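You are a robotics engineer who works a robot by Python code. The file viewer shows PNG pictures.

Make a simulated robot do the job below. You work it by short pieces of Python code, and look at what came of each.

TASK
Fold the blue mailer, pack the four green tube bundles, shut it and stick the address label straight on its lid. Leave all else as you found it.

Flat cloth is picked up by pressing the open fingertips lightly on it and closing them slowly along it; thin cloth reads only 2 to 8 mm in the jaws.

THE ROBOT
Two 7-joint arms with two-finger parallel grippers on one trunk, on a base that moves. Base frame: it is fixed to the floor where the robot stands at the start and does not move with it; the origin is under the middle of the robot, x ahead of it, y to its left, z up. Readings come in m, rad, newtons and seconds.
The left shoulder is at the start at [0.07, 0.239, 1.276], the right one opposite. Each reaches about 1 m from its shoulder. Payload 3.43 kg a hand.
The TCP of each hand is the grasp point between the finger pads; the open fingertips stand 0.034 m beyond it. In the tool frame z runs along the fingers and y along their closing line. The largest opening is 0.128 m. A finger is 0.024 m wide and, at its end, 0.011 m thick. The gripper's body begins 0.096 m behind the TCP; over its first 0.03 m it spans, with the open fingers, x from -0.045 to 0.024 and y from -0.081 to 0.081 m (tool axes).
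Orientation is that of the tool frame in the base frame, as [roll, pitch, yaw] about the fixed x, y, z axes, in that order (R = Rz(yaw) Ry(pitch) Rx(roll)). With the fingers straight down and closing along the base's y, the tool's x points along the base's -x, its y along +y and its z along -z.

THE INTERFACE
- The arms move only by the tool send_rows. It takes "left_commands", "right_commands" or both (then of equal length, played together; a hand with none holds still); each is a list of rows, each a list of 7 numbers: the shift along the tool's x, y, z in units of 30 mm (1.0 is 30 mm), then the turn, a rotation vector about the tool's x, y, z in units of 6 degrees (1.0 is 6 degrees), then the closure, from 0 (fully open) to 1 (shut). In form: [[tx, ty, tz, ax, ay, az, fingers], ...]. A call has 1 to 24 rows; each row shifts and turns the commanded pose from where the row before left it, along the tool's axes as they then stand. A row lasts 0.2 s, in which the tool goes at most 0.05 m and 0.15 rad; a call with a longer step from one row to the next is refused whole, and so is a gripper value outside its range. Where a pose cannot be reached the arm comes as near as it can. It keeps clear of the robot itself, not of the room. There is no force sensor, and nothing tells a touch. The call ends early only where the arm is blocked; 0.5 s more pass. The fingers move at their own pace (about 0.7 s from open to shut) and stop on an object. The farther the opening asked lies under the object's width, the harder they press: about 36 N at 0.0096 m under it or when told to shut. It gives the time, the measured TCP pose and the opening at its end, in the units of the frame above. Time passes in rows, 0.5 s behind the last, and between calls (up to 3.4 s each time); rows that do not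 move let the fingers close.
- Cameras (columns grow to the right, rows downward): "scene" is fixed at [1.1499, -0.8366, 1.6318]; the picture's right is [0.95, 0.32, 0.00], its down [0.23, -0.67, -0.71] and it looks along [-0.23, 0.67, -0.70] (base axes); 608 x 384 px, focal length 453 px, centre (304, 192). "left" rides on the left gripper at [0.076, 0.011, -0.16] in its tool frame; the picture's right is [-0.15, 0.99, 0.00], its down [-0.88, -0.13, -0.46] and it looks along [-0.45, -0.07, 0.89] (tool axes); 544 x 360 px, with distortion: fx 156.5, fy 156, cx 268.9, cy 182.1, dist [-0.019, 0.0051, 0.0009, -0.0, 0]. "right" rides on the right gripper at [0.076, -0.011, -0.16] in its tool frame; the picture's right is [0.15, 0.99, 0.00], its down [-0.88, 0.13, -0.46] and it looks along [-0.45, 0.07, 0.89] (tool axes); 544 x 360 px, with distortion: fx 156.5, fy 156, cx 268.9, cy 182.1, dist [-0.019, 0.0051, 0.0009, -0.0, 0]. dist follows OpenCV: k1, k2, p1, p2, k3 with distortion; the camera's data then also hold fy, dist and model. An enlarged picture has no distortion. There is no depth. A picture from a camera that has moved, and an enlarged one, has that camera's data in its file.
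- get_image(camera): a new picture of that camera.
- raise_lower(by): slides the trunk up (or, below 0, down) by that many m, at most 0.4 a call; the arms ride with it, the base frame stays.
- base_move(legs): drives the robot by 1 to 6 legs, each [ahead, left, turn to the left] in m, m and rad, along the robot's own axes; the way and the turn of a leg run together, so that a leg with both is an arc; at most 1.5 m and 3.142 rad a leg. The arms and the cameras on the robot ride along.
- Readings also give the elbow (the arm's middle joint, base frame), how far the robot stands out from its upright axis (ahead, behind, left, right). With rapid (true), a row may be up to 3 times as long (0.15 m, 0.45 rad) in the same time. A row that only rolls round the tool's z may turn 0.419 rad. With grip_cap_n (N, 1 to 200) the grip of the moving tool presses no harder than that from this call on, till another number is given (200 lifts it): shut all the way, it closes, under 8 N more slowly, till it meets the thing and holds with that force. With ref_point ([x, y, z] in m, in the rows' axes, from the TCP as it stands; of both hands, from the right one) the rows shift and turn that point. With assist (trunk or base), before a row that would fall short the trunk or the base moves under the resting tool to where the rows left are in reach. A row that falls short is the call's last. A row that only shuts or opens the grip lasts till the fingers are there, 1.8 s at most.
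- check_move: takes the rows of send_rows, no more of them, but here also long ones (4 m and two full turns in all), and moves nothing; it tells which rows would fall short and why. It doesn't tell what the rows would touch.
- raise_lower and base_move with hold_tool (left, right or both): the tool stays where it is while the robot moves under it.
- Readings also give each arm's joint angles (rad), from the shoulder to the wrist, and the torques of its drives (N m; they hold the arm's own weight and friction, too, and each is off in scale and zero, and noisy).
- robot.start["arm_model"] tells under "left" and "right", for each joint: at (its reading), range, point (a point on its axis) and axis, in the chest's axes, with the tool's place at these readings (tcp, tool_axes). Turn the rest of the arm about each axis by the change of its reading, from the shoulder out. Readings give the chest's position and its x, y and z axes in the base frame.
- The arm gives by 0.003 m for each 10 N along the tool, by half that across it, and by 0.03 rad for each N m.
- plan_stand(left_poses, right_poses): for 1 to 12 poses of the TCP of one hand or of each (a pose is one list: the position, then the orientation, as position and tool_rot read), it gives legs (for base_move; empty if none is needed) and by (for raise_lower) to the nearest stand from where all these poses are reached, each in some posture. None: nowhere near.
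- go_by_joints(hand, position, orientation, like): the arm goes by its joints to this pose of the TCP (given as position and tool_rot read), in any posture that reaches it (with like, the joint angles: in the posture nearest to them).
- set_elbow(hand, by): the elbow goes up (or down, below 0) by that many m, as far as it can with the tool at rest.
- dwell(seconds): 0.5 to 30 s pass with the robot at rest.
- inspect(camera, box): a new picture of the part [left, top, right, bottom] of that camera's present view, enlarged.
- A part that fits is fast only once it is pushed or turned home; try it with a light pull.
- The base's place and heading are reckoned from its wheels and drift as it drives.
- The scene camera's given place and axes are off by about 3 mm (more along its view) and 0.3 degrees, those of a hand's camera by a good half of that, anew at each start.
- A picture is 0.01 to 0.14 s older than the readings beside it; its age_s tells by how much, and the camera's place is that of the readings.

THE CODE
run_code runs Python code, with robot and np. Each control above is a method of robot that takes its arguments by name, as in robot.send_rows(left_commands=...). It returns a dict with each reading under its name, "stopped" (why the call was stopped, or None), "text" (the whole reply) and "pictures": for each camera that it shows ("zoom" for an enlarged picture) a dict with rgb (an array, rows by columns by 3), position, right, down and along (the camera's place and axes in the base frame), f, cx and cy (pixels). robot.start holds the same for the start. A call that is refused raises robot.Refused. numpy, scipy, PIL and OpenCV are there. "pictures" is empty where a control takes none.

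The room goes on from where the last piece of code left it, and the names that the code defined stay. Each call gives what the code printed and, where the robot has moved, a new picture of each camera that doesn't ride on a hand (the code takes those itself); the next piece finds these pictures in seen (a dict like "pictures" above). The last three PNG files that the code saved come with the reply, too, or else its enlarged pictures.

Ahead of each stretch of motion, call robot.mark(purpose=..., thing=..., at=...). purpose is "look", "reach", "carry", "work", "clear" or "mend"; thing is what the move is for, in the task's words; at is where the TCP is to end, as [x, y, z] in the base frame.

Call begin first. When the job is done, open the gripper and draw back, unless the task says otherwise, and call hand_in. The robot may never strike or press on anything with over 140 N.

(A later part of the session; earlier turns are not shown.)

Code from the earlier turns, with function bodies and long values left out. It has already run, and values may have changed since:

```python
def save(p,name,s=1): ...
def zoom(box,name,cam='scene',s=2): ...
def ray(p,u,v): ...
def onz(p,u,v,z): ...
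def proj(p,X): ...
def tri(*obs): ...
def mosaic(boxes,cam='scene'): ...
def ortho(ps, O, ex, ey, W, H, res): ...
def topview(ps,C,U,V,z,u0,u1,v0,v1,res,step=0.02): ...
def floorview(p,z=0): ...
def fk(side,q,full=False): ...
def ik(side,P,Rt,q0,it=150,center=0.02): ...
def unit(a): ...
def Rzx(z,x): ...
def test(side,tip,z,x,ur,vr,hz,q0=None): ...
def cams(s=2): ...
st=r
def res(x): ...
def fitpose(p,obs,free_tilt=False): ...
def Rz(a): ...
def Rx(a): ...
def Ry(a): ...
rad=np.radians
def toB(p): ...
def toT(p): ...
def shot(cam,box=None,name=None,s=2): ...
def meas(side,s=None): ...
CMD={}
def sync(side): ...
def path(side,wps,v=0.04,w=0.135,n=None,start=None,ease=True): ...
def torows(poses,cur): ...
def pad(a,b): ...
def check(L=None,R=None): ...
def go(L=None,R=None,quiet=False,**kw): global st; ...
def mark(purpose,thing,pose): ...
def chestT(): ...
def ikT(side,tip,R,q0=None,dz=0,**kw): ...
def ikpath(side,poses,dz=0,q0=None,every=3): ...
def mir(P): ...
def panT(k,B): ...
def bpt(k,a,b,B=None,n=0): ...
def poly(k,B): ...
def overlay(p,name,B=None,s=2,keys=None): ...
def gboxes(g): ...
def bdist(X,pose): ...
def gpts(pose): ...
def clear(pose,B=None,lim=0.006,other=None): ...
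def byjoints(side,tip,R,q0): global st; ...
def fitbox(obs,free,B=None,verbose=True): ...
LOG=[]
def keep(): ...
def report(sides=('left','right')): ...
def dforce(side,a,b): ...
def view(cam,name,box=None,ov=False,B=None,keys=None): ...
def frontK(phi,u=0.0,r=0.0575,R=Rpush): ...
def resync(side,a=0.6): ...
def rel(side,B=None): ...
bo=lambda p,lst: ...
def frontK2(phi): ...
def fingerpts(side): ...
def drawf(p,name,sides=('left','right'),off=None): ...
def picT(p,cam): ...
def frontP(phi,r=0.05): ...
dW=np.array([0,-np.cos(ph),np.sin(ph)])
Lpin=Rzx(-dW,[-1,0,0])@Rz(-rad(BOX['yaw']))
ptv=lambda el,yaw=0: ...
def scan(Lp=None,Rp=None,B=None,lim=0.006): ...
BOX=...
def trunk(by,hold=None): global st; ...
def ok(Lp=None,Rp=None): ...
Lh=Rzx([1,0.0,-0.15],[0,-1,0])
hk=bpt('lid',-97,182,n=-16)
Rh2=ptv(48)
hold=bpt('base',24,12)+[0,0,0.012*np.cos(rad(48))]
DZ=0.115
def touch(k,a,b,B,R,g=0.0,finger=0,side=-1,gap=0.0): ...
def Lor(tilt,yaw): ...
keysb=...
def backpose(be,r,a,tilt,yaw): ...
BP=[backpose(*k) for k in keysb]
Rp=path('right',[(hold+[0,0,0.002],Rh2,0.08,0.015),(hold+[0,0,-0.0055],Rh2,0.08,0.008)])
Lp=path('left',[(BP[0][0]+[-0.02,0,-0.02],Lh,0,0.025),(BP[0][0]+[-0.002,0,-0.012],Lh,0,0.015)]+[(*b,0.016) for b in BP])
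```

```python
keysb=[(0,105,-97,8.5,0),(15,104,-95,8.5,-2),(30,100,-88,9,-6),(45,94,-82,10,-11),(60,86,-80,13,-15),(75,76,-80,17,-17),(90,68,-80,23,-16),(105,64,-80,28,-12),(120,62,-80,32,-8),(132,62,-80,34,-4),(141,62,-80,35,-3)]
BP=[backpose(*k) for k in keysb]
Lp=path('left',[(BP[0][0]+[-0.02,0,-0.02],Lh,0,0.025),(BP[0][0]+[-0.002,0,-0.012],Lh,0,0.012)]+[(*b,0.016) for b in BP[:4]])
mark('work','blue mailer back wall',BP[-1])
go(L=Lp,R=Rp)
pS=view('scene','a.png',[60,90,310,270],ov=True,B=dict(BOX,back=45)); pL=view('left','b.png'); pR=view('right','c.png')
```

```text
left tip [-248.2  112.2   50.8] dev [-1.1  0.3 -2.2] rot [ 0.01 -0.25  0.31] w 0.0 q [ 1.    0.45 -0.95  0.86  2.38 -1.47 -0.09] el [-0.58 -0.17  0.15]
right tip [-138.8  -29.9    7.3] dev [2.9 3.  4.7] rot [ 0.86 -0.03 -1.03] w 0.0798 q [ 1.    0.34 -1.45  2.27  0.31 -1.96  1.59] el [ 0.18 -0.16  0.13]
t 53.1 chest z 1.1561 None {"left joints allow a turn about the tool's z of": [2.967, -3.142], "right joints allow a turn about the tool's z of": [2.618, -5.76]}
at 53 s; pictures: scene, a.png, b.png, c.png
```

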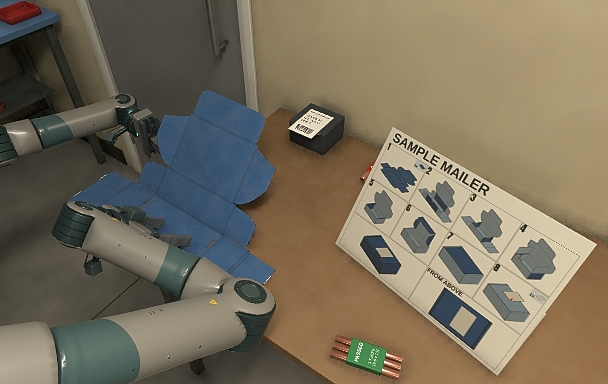

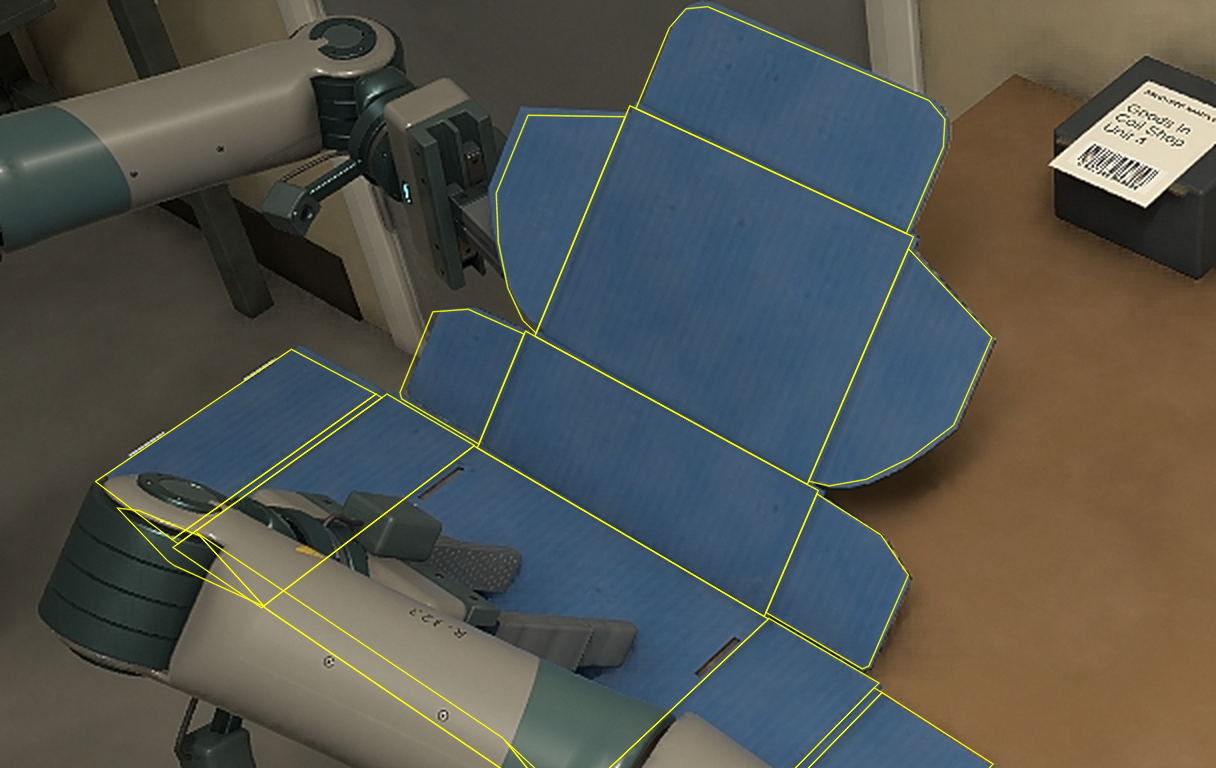

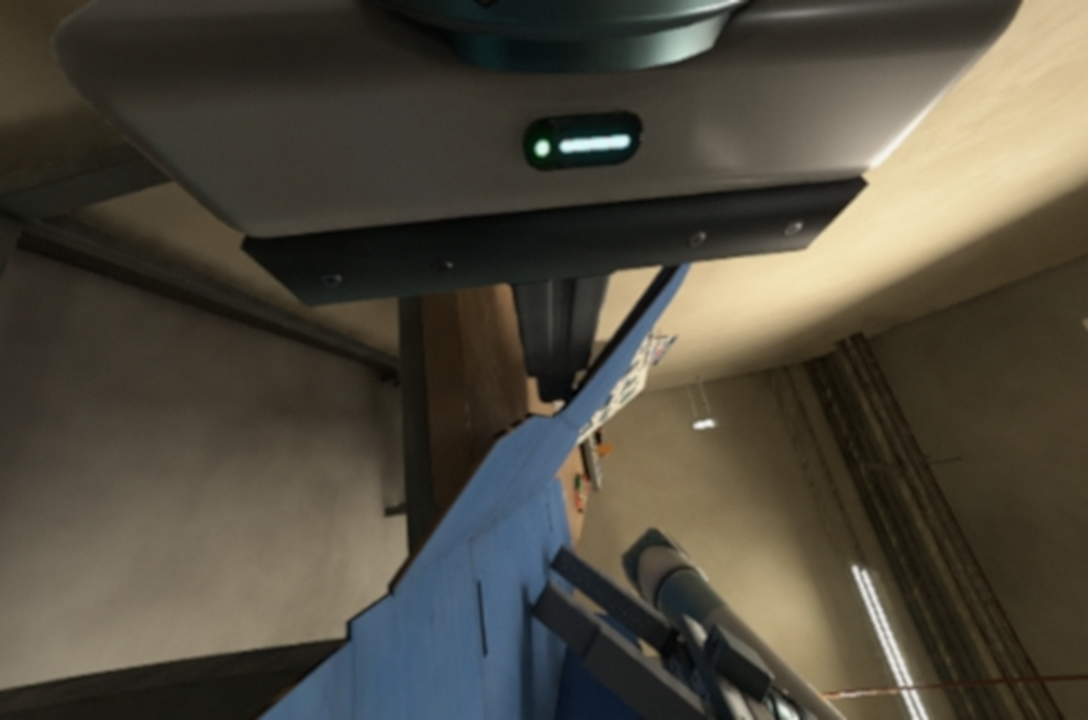

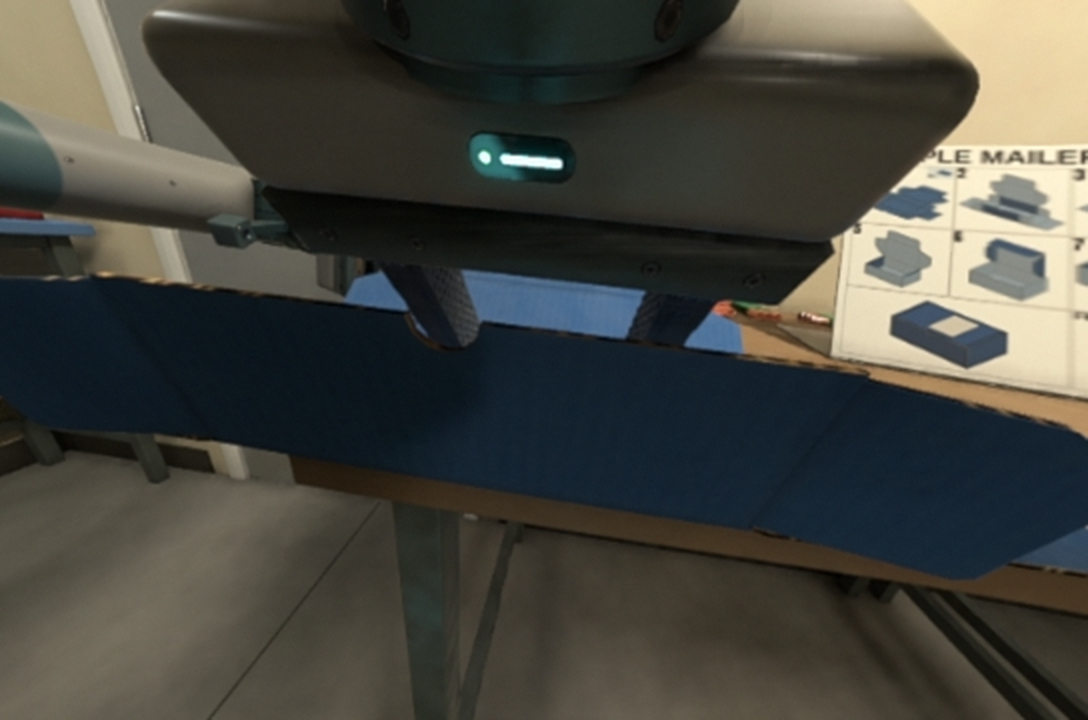

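```python
Lp=path('left',[(*b,0.016) for b in BP[4:9]]+[(*b,0.008) for b in BP[9:]])
go(L=Lp); print(dforce('left',LOG[-2],LOG[-1]))
pS=view('scene','a.png',[40,110,290,290]); pL=view('left','b.png',ov=True,B=dict(BOX,back=141,lid=-20))
```

```text
left tip [-245.3   -3.4   54.6] dev [0.2 2.  2.3] rot [ 0.56 -0.29  0.45] w 0.0 q [ 1.03  0.82 -1.18  1.78  1.96 -0.96  0.59] el [-0.7  -0.24  0.2 ]
right tip [-141.3  -31.5    8.5] dev [0.4 1.4 6. ] rot [ 0.74 -0.02  0.17] w 0.0798 q [ 1.    0.35 -1.45  2.28  0.31 -1.94  1.57] el [ 0.18 -0.16  0.13]
t 55.9 chest z 1.1563 None {"left joints allow a turn about the tool's z of": [3.665, -2.967]}
(array([-4.4479, -3.1981, -7.9698]), array([-9.83,  3.29,  0.02, -0.97, -0.37, -0.73,  0.  ]))
at 56 s; pictures: scene, a.png, b.png
```

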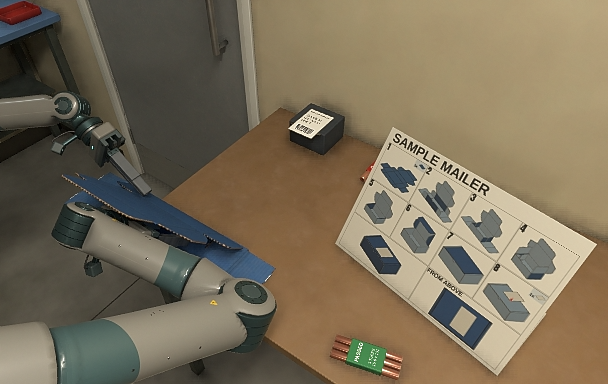

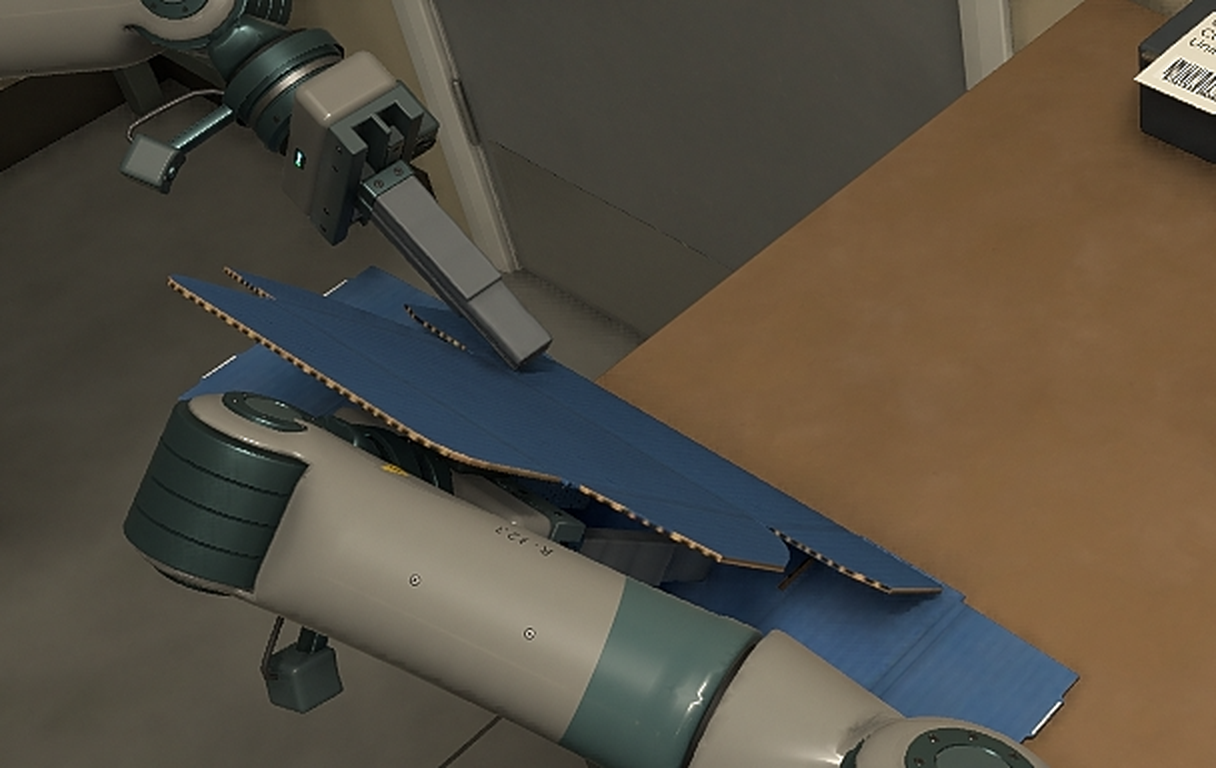

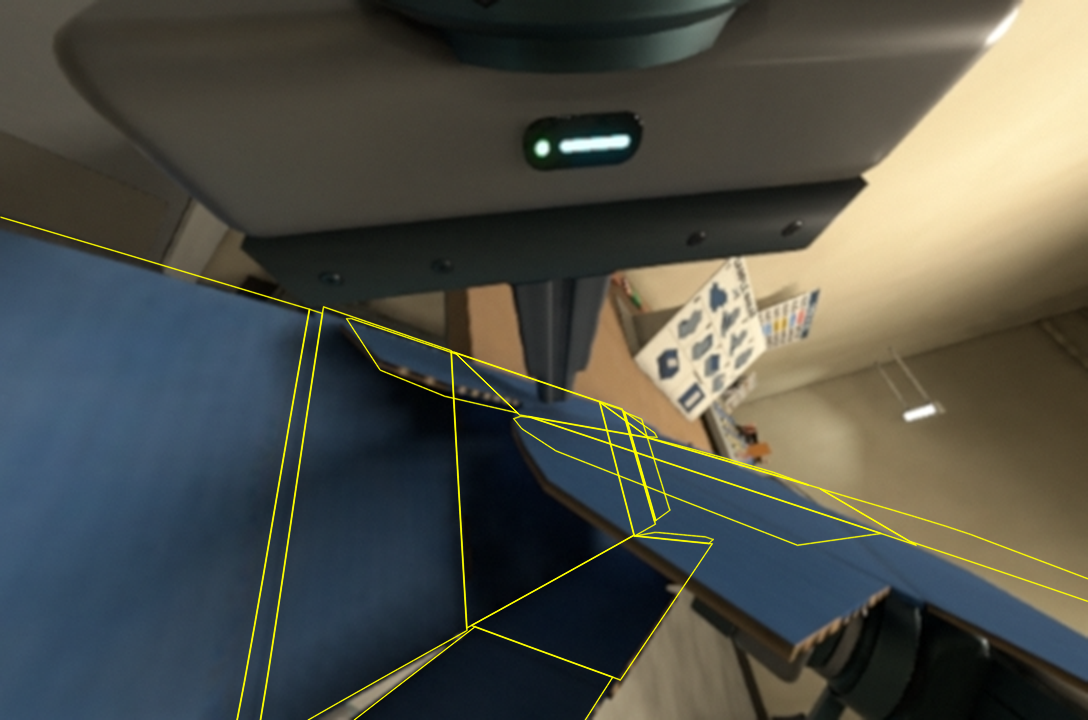

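```python
B2=fitbox([(pS,'back',115,153,772,528),(pS,'ebR',187,136,890,592),(pS,'flR',176,270,722,559),(pS,'flR',176,219,783,569),(pS,'flL',-176,270,226,270),(pS,'lid',107,301,570,485),(pS,'base',196.5,77,964,598),(pS,'base',278.5,70,1080,678),(pS,'ebL',-187,136,408,306)],['back','lid','ebR','flR','flL','ebL','u','v'],dict(BOX,back=138,lid=-10))
overlay(pS,'a.png',B2)
```

```text
{'back': 133.5, 'lid': -4.5, 'ebR': 1.1, 'flR': -0.0, 'flL': 6.0, 'ebL': 2.0, 'u': -164.8, 'v': -44.5} res [1.9 0.5 0.6 0.6 1.  0.6 1.  0.5 0.2]
at 56 s; pictures: a.png
```

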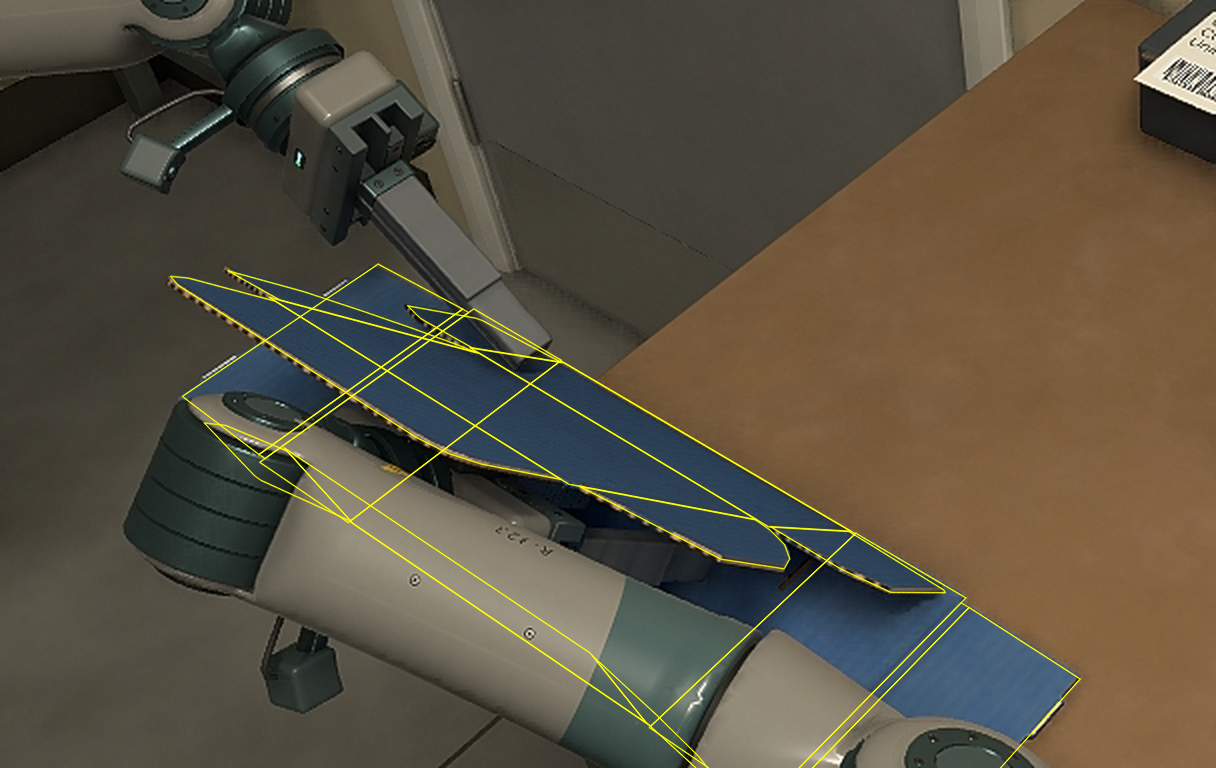

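```python
BOX.update(c=B2['c'],flL=3)
Lp=path('left',[(*backpose(152,62,-80,35,-3),0.006)])
go(L=Lp)
st=robot.dwell(seconds=3.0); report(['left'])
pS=view('scene','a.png',[40,110,290,290])
```

```text
left tip [-245.8  -10.6   50.7] dev [-1.2  4.2  7.2] rot [ 0.95 -0.6   0.61] w 0.0 q [ 1.01  0.84 -1.18  1.8   1.95 -0.94  0.59] el [-0.71 -0.25  0.2 ]
right tip [-143.   -32.9    8.2] dev [-1.3  0.   5.7] rot [0.97 0.07 0.37] w 0.0799 q [ 1.    0.35 -1.46  2.28  0.31 -1.94  1.58] el [ 0.18 -0.16  0.13]
t 57.1 chest z 1.1564 None {"left joints allow a turn about the tool's z of": [3.665, -2.967]}
left tip [-245.4  -10.8   50.8] dev [-0.7  4.   7.4] rot [ 0.89 -0.65  0.67] w 0.0 q [ 1.01  0.84 -1.18  1.8   1.95 -0.94  0.59] el [-0.71 -0.25  0.2 ]
t 60.2 chest z 1.1563 None {}
at 60 s; pictures: scene, a.png
```

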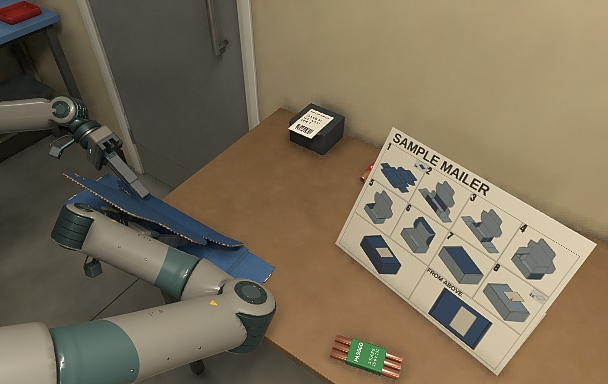

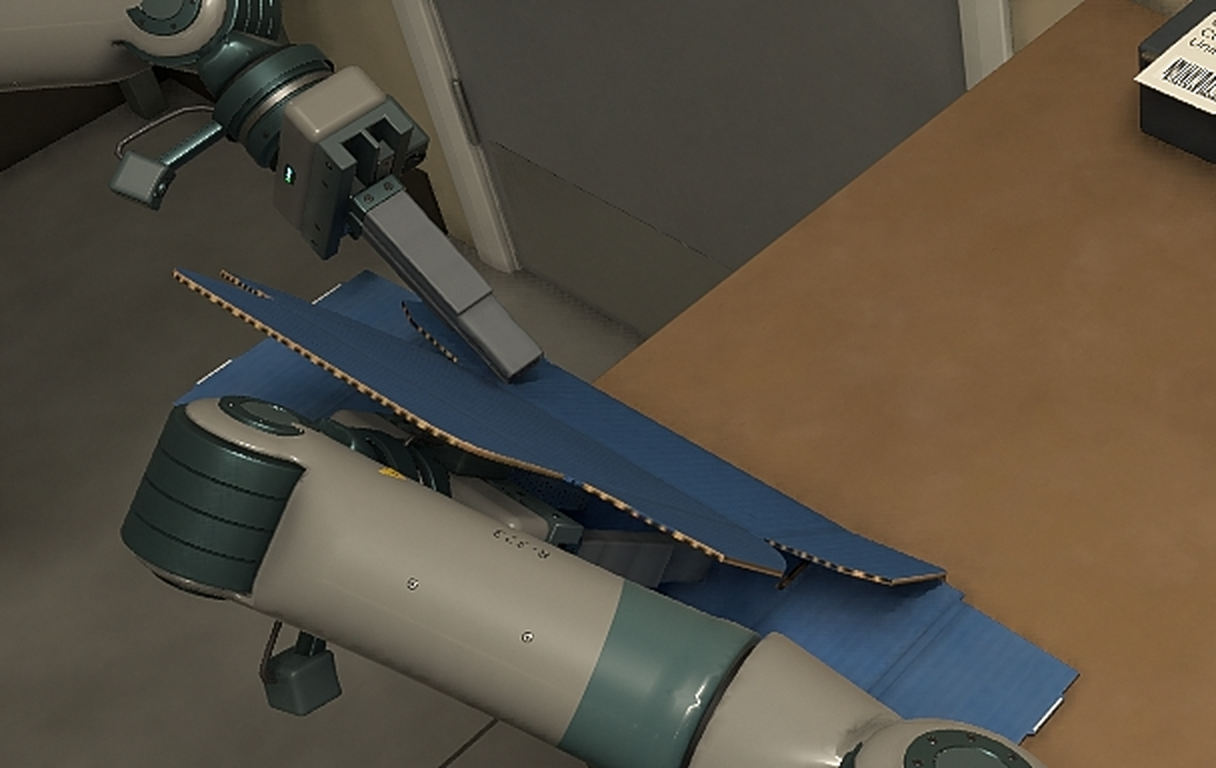

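```python
B2=fitbox([(pS,'back',115,153,766,541),(pS,'ebR',187,136,893,583),(pS,'flR',176,270,722,559),(pS,'flR',176,219,780,574),(pS,'lid',107,301,572,483),(pS,'base',196.5,77,964,597),(pS,'base',278.5,70,1079,675),(pS,'ebL',-187,136,405,303)],['back','lid','ebR','ebL','u','v'],dict(BOX,back=138,lid=-10))
Lp=path('left',[(*backpose(*k),0.025) for k in [(132,62,-80,34,-4),(110,62,-82,29,-11),(90,58,-90,24,-15),(72,52,-110,22,-17),(58,48,-135,22,-17)]])
for b in Lp: print(clear(b,dict(BOX,back=72)))
mark('clear','blue mailer back wall',Lp[-1])
go(L=Lp)
pS=view('scene','a.png',[60,70,320,270]); pL=view('left','b.png')
```

```text
{'back': 139.6, 'lid': -14.0, 'ebR': -7.2, 'ebL': -3.2, 'u': -165.8, 'v': -43.5} res [2.  0.4 0.6 0.9 0.9 1.  1.  1.5]
[]
[('flL', 'motor', 3.3)]
[('back', 'f+', 3.2), ('ebL', 'f+', 1.4), ('flL', 'body', -2.4)]
[('back', 'f-tip', -5.4), ('lid', 'f-tip', -3.4), ('ebL', 'f+', -5.8), ('flL', 'f-', -8.5)]
[('back', 'f-tip', 0.7), ('ebL', 'f-tip', 1.4)]
[]
[]
left tip [-299.1   74.5   31.5] dev [0.2 0.4 0.8] rot [-0.06 -0.39 -0.22] w 0.0 q [ 1.03  0.56 -1.03  0.98  2.26 -1.53 -0.07] el [-0.61 -0.18  0.17]
right tip [-143.1  -32.8    8.3] dev [-1.4  0.1  5.7] rot [0.57 0.07 0.03] w 0.08 q [ 1.    0.35 -1.45  2.27  0.32 -1.95  1.58] el [ 0.18 -0.15  0.13]
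t 62.8 chest z 1.1562 None {"left joints allow a turn about the tool's z of": [2.967, -3.316]}
at 63 s; pictures: scene, a.png, b.png
```

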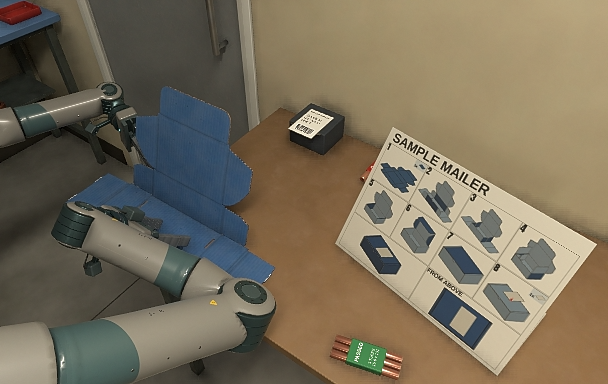

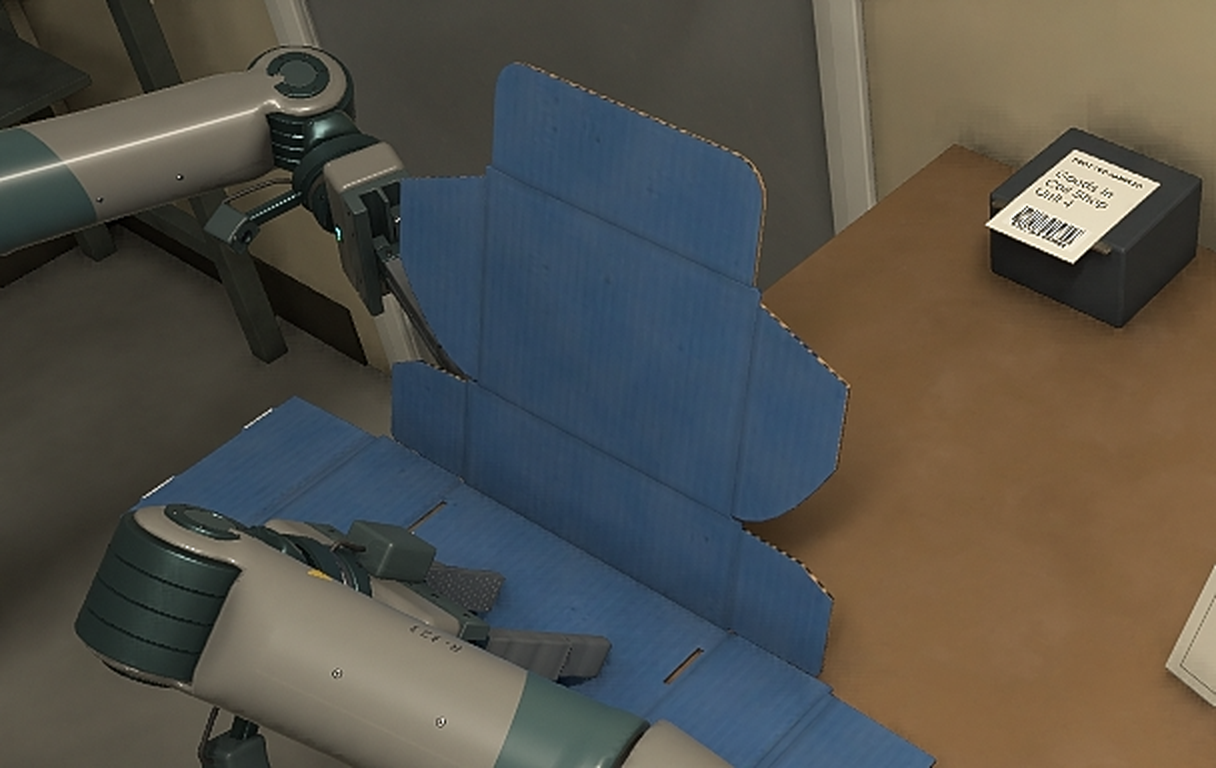

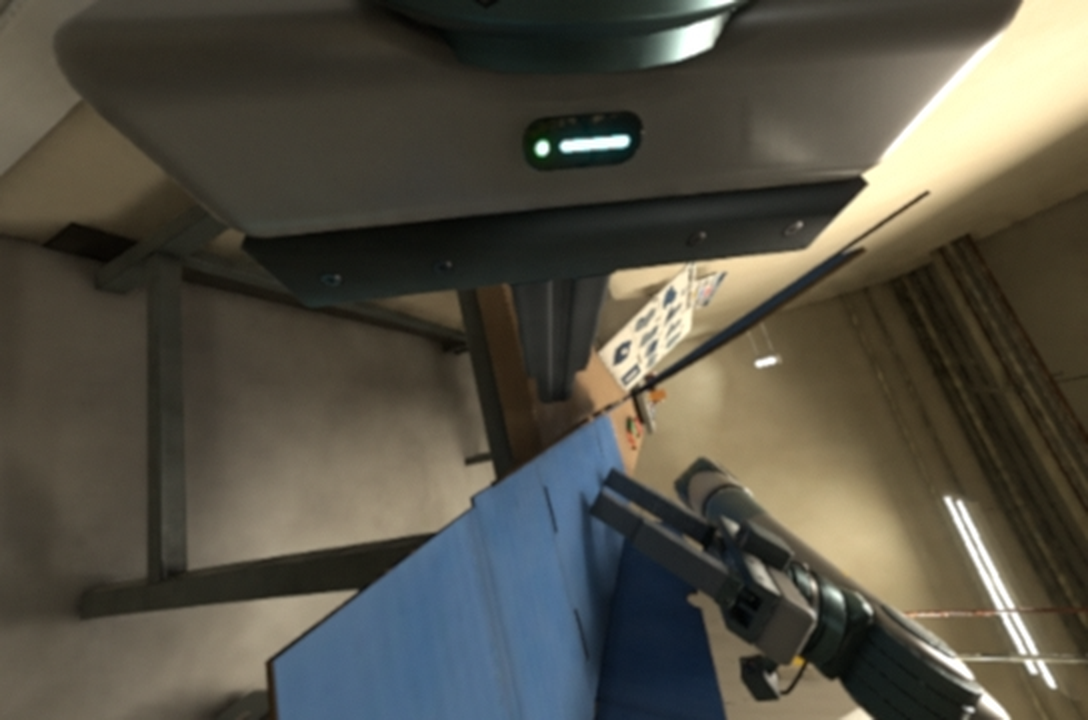

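```python
BOX=fitbox([(pS,'back',115,153,742,524),(pS,'ebR',187,136,832,600),(pS,'flR',176,270,849,387),(pS,'flR',176,219,838,468),(pS,'lid',107,301,760,290),(pS,'lid',-107,301,488,167),(pS,'flL',-176,270,400,179),(pS,'base',196.5,77,832,690),(pS,'base',114.5,77,730,632),(pS,'ebL',-187,136,393,366),(pS,'base',111.3,55,701,650),(pS,'base',-112,55,445,503)],['back','lid','ebR','ebL','flR','flL','u','v','yaw'],dict(BOX,back=78,lid=-3))
```

```text
{'back': 70.1, 'lid': 0.1, 'ebR': 1.1, 'ebL': 0.9, 'flR': 0.3, 'flL': 5.6, 'u': -165.2, 'v': -46.6, 'yaw': 0.8} res [0.2 0.1 0.5 0.3 0.7 0.1 0.7 0.9 1.3 1.4 0.5 0.5]
at 63 s; pictures: none, as the robot has not moved
```

```python
BOX.update(ebR=0,ebL=0,flR=0,yaw=0.4)
def earpose(k,ga,r,b,tilt,yaw,B=None,gap=0.0):
    sg=-1 if k[-1]=='L' else 1; fb=1 if k[1]=='b' else -1
    R=Lor(tilt,yaw) if sg<0 else Ror(tilt,yaw)
    return [touch(k,sg*(115+r),fb*(76.5+b),dict(B or BOX,**{k:ga}),R,gap=gap),R,0.0]
ke=[(0,50,34,20,-16),(22,50,31,22,-12),(45,50,28,24,-7),(68,50,25,26,-2),(90,50,22,27,3),(112,51,21,28,7),(132,52,21,28,10),(150,53,21,28,12)]
EP=[earpose('ebL',*k) for k in ke]
for k,b in zip(ke,EP): print(k[0],np.round(b[0]*1000),clear(b,dict(BOX,ebL=k[0]),other=CMD['right']),[c for c in clear(CMD['right'],dict(BOX,ebL=k[0])) if c[0] not in('base','table')])
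Lp=path('left',[(EP[0][0]+[0,0.008,0],EP[0][1],0,0.025)]+[(*b,0.018) for b in EP[1:]])
print(len(Lp),ok(Lp))
```

```text
0 [-331.   57.   26.] [('ebL', 'f-tip', 3.4)] [('front', 'body', 4.7)]
22 [-334.   37.   30.] [('ebL', 'f-tip', 3.6)] [('front', 'body', 4.7)]
45 [-327.   15.   35.] [('ebL', 'f-tip', 3.2)] [('front', 'body', 4.7)]
68 [-311.   -2.   38.] [('ebL', 'f-tip', 3.8)] [('front', 'body', 4.7)]
90 [-289.  -10.   38.] [('ebL', 'f-tip', 3.3)] [('front', 'body', 4.7)]
112 [-270.  -11.   37.] [('ebL', 'f-tip', 3.7)] [('front', 'body', 4.7)]
132 [-254.   -7.   35.] [('ebL', 'f-tip', 3.3)] [('front', 'body', 4.7)]
150 [-241.    2.   32.] [('ebL', 'f-tip', 3.3)] [('front', 'body', 4.7)]
12 True
at 63 s; pictures: scene
```

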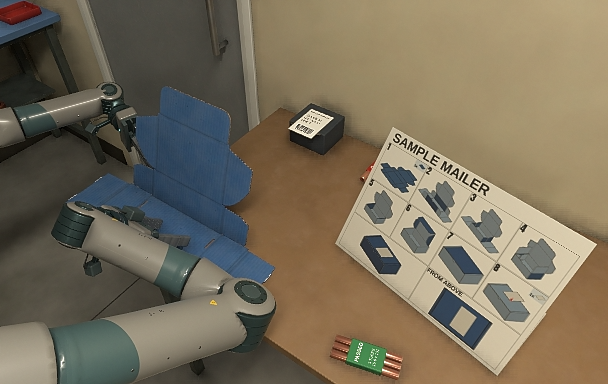

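```python
mark('work','blue mailer left back ear',Lp[-1])
go(L=Lp)
pS=view('scene','a.png',[60,70,320,270]); pL=view('left','b.png')
```

```text
left tip [-241.3    2.5   29.5] dev [-0.8  0.4 -2.7] rot [-0.13 -0.23  0.  ] w 0.0 q [ 0.9   0.89 -1.18  1.89  1.84 -0.63  0.75] el [-0.72 -0.28  0.18]
right tip [-143.2  -32.7    8.2] dev [-1.5  0.2  5.6] rot [0.57 0.07 0.03] w 0.08 q [ 1.    0.35 -1.45  2.27  0.32 -1.95  1.58] el [ 0.18 -0.15  0.13]
t 65.6 chest z 1.1552 None {"left joints allow a turn about the tool's z of": [3.84, -2.967]}
at 66 s; pictures: scene, a.png, b.png
```

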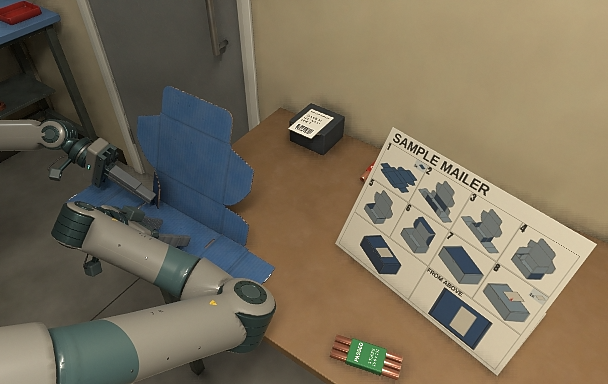

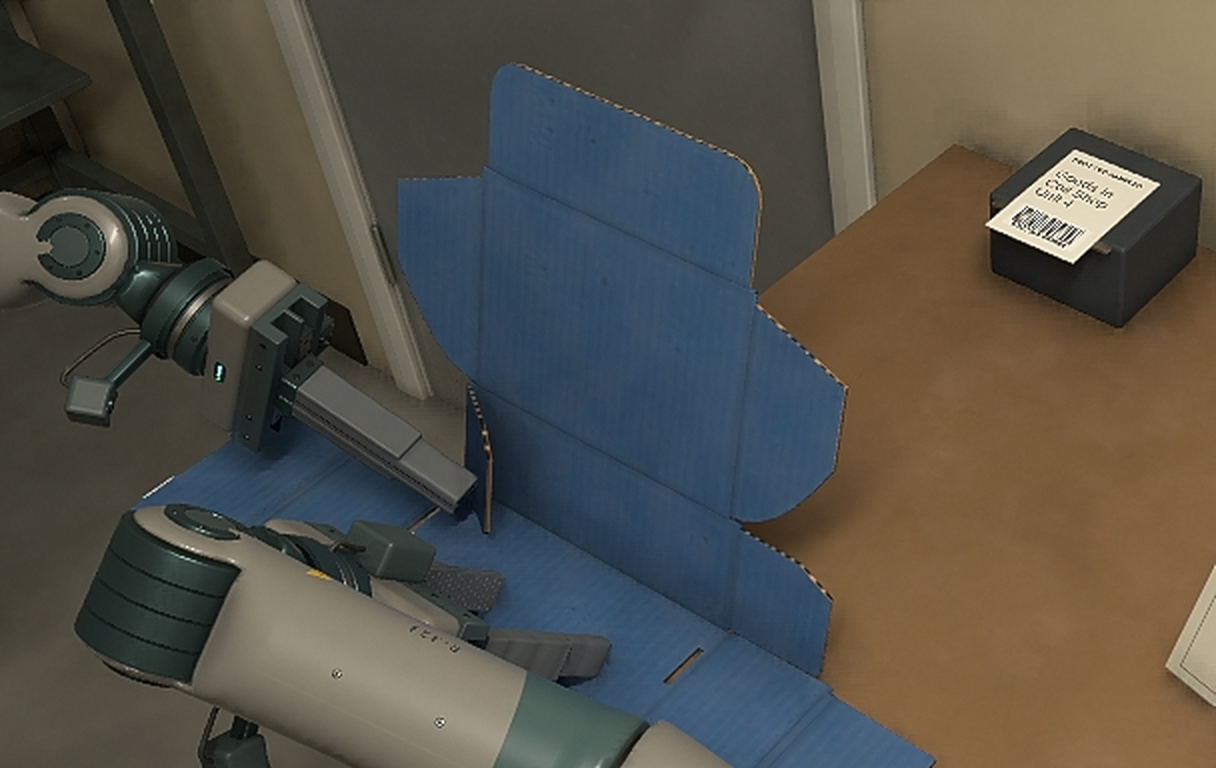

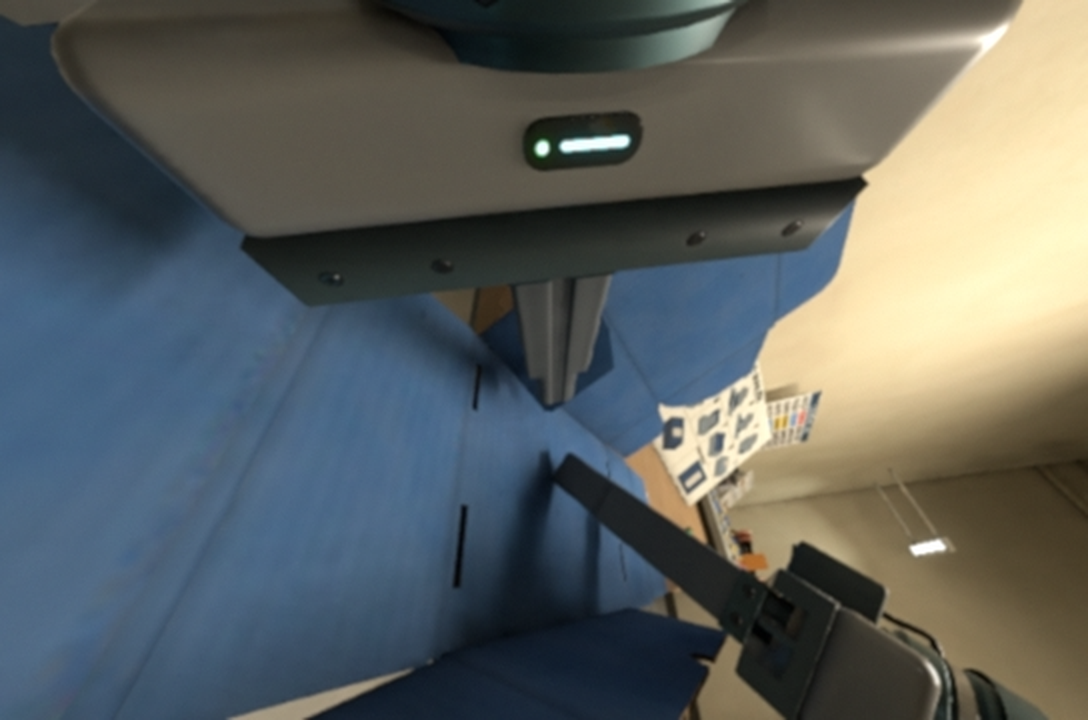

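```python
B2=fitbox([(pS,'ebL',-187,136,491,459),(pS,'ebL',-187,82,487,532),(pS,'lid',107,301,757,291),(pS,'lid',-107,301,485,167),(pS,'flR',176,270,847,388),(pS,'ebR',187,136,832,600),(pS,'back',115,153,742,524)],['ebL','back','lid'],dict(BOX,ebL=150))
print(dforce('left',LOG[-2],LOG[-1]))
```

```text
{'ebL': 148.0, 'back': 70.2, 'lid': 1.0} res [0.4 0.2 1.5 0.9 1.3 0.8 0.9]
(array([-4.4867, -3.3916, -4.6636]), array([-7.97,  3.04,  0.53, -0.37, -0.46,  0.92,  0.07]))
at 66 s; pictures: none, as the robot has not moved
```

```python
BOX.update(ebL=78,front=78)
kf=[(-7,50,34,20,18),(20,50,31,22,13),(45,50,28,24,7),(68,50,26,26,2),(90,50,25,27,-3),(112,51,25,28,-7),(132,52,25,28,-10),(150,53,25,28,-12)]
FP=[earpose('efL',*k) for k in kf]
for k,b in zip(kf,FP): print(k[0],np.round(b[0]*1000),clear(b,dict(BOX,efL=k[0]),other=CMD['right']),[c for c in clear(CMD['right'],dict(BOX,efL=k[0])) if c[0] not in('base','table')])
Lp1=path('left',[(*earpose('ebL',115,52,21,28,8),0.025),(*earpose('ebL',80,55,23,27,5,gap=0.004),0.03),([-0.355,-0.05,0.04],Lor(24,8),0),([-0.383,-0.125,0.034],Lor(21,14),0),([-0.365,-0.163,0.03],Lor(20,18),0,0.025),(FP[0][0]+[0,-0.006,0],FP[0][1],0,0.02)])
Lp2=path('left',[(*b,0.018) for b in FP[1:]],start=Lp1[-1])
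scan(Lp1); print(len(Lp1),len(Lp2),ok(Lp1+Lp2))
```

```text
-7 [-327. -154.   28.] [('efL', 'f-tip', 3.4)] [('front', 'body', 4.2)]
20 [-332. -129.   31.] [('efL', 'f-tip', 2.8)] [('front', 'body', 4.2)]
45 [-326. -106.   33.] [('efL', 'f-tip', 4.2)] [('front', 'body', 4.2)]
68 [-310.  -89.   34.] [('efL', 'f-tip', 3.1)] [('front', 'body', 4.2)]
90 [-288.  -80.   35.] [('efL', 'f-tip', 3.0)] [('front', 'body', 4.2)]
112 [-270.  -79.   35.] [('efL', 'f-tip', 3.2)] [('front', 'body', 4.2)]
132 [-254.  -83.   34.] [('efL', 'f-tip', 3.6)] [('front', 'body', 4.2)]
150 [-241.  -92.   32.] [('efL', 'f-tip', 3.6)] [('front', 'body', 4.2)]
0 L [('ebL', 'f-', -7.3)] R []
1 L [('ebL', 'f+tip', -4.2)] R []
2 L [('ebL', 'f-tip', 5.0)] R []
11 11 True
at 66 s; pictures: scene
```

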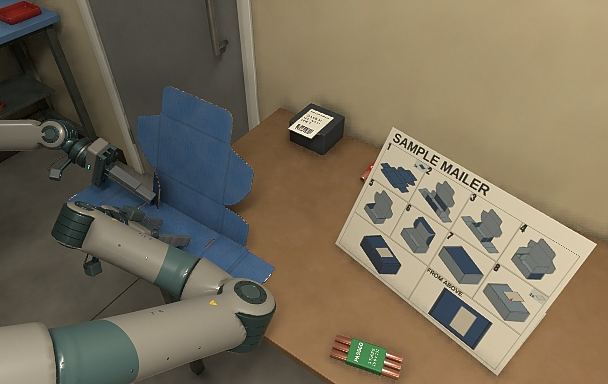

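```python
mark('reach','blue mailer left front ear',Lp1[-1])
go(L=Lp1)
pS=view('scene','a.png',[70,130,230,240]); pL=view('left','b.png',ov=True)
```

```text
left tip [-328.6 -159.7   28. ] dev [-1.6  0.2 -0.5] rot [-0.38 -0.12 -0.04] w 0.0 q [ 0.42  1.3  -1.04  2.26  2.26 -0.29  0.2 ] el [-0.81 -0.44  0.23]
right tip [-143.2  -32.6    8.2] dev [-1.5  0.3  5.6] rot [0.57 0.07 0.03] w 0.08 q [ 1.    0.35 -1.45  2.27  0.32 -1.94  1.58] el [ 0.18 -0.15  0.13]
t 68.7 chest z 1.1562 None {"left joints allow a turn about the tool's z of": [3.665, -3.316]}
at 69 s; pictures: scene, a.png, b.png
```

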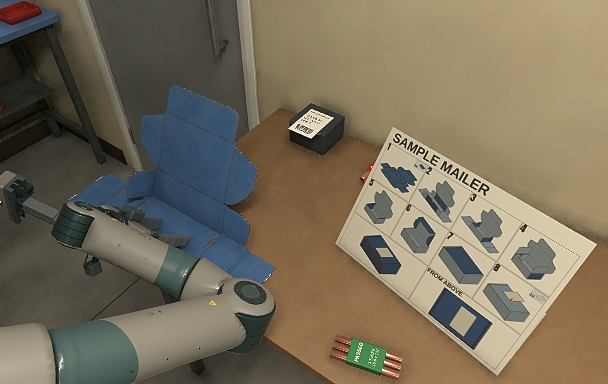

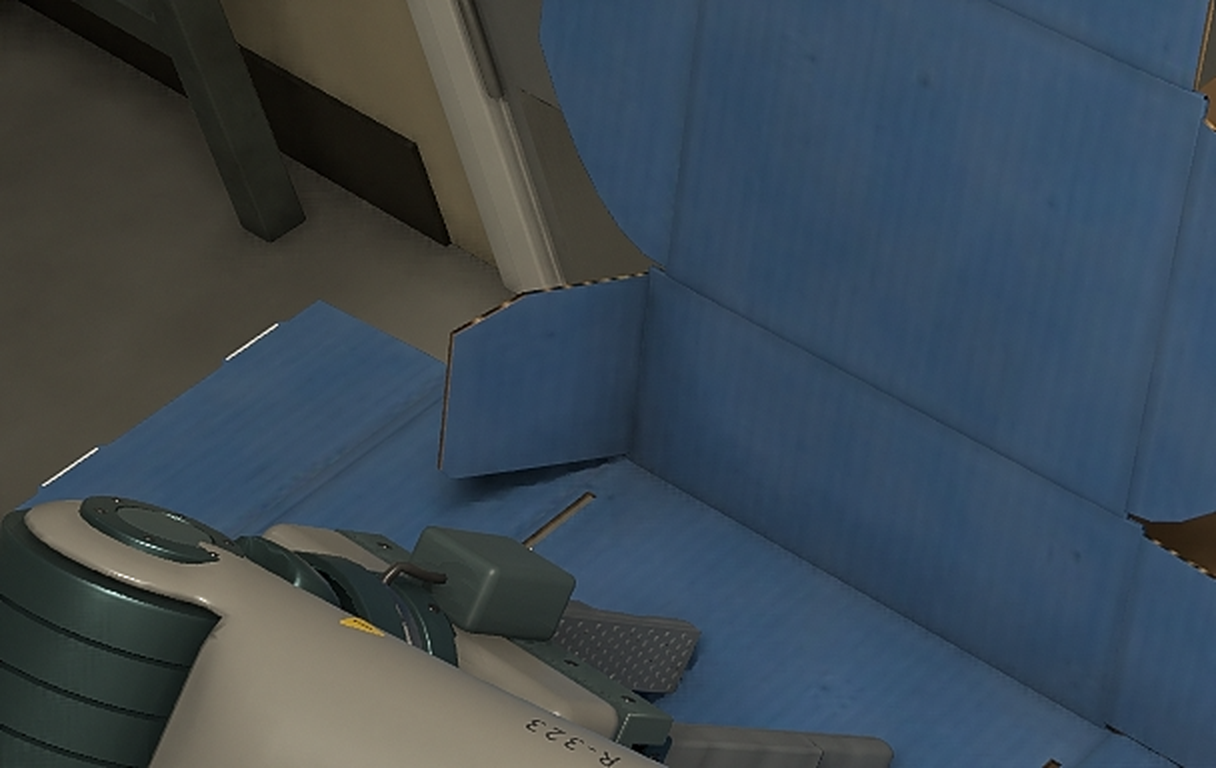

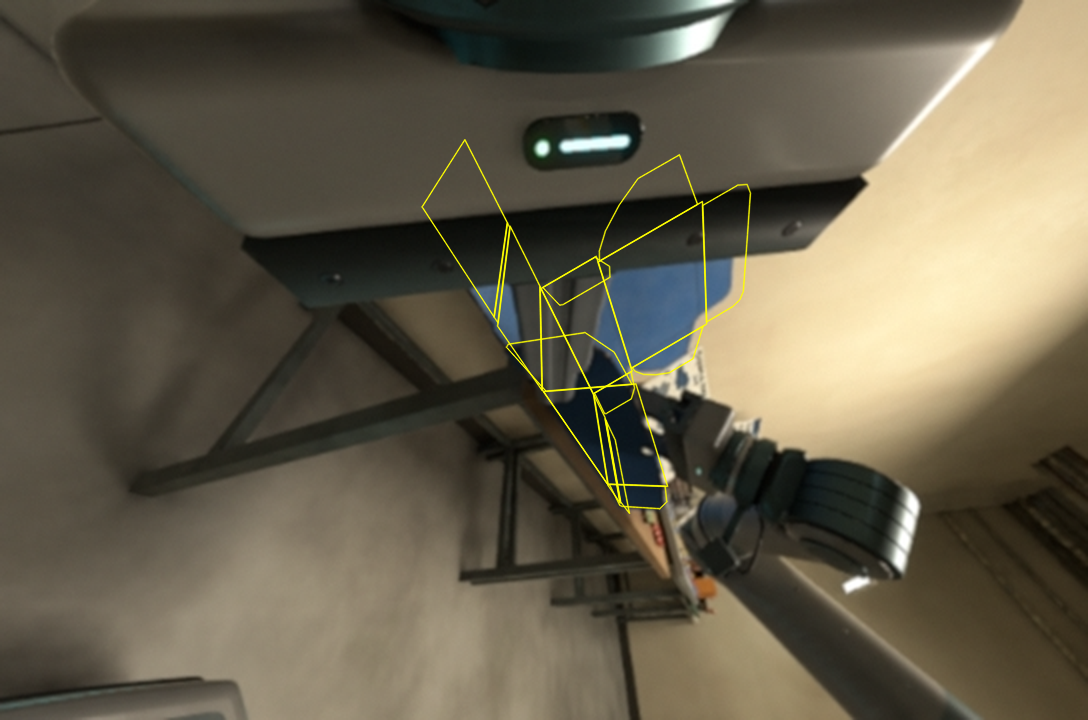

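```python
B2=fitbox([(pS,'ebL',-187,136,452,334),(pS,'ebL',-187,82,440,467),(pS,'lid',107,301,1207,96),(pS,'back',-115,153,652,269),(pS,'lid',107,154,1129,517),(pS,'base',114.5,77,1107,726),(pS,'base',-112,55,592,494)],['ebL','back','lid','u','v'],dict(BOX,ebL=80))
```

```text
{'ebL': 74.8, 'back': 65.8, 'lid': -1.2, 'u': -165.7, 'v': -45.6} res [1.6 1.4 1.7 1.5 1.7 0.  0.7]
at 69 s; pictures: none, as the robot has not moved
```

```python
BOX.update(ebL=75,back=66,lid=-1)
kf[-1]=(155,53,25,28,-12); FP=[earpose('efL',*k) for k in kf]
Lp2=path('left',[(*b,0.018) for b in FP[1:]])
Lp3=path('left',[(*earpose('efL',115,52,25,28,-8),0.025),(*earpose('efL',78,55,25,27,-3,gap=0.004),0.03),([-0.36,-0.06,0.05],Lor(22,0),0.0)],start=Lp2[-1])
mark('work','blue mailer left front ear',Lp2[-1])
go(L=Lp2+[Lp2[-1]]+Lp3)
pS=view('scene','a.png',[60,130,230,260]); pL=view('left','b.png'); pR=view('right','c.png')
```

```text
left tip [-360.   -59.9   48. ] dev [ 0.   0.1 -2. ] rot [-0.23 -0.16 -0.09] w 0.0 q [ 0.74  1.09 -1.    1.79  2.36 -0.97  0.14] el [-0.77 -0.35  0.2 ]
right tip [-142.5  -30.5    7.8] dev [-0.8  2.4  5.3] rot [ 0.69 -0.03 -0.34] w 0.08 q [ 1.    0.34 -1.45  2.27  0.32 -1.95  1.58] el [ 0.18 -0.16  0.13]
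t 72.8 chest z 1.1555 None {"left joints allow a turn about the tool's z of": [3.491, -3.142]}
at 73 s; pictures: scene, a.png, b.png, c.png
```

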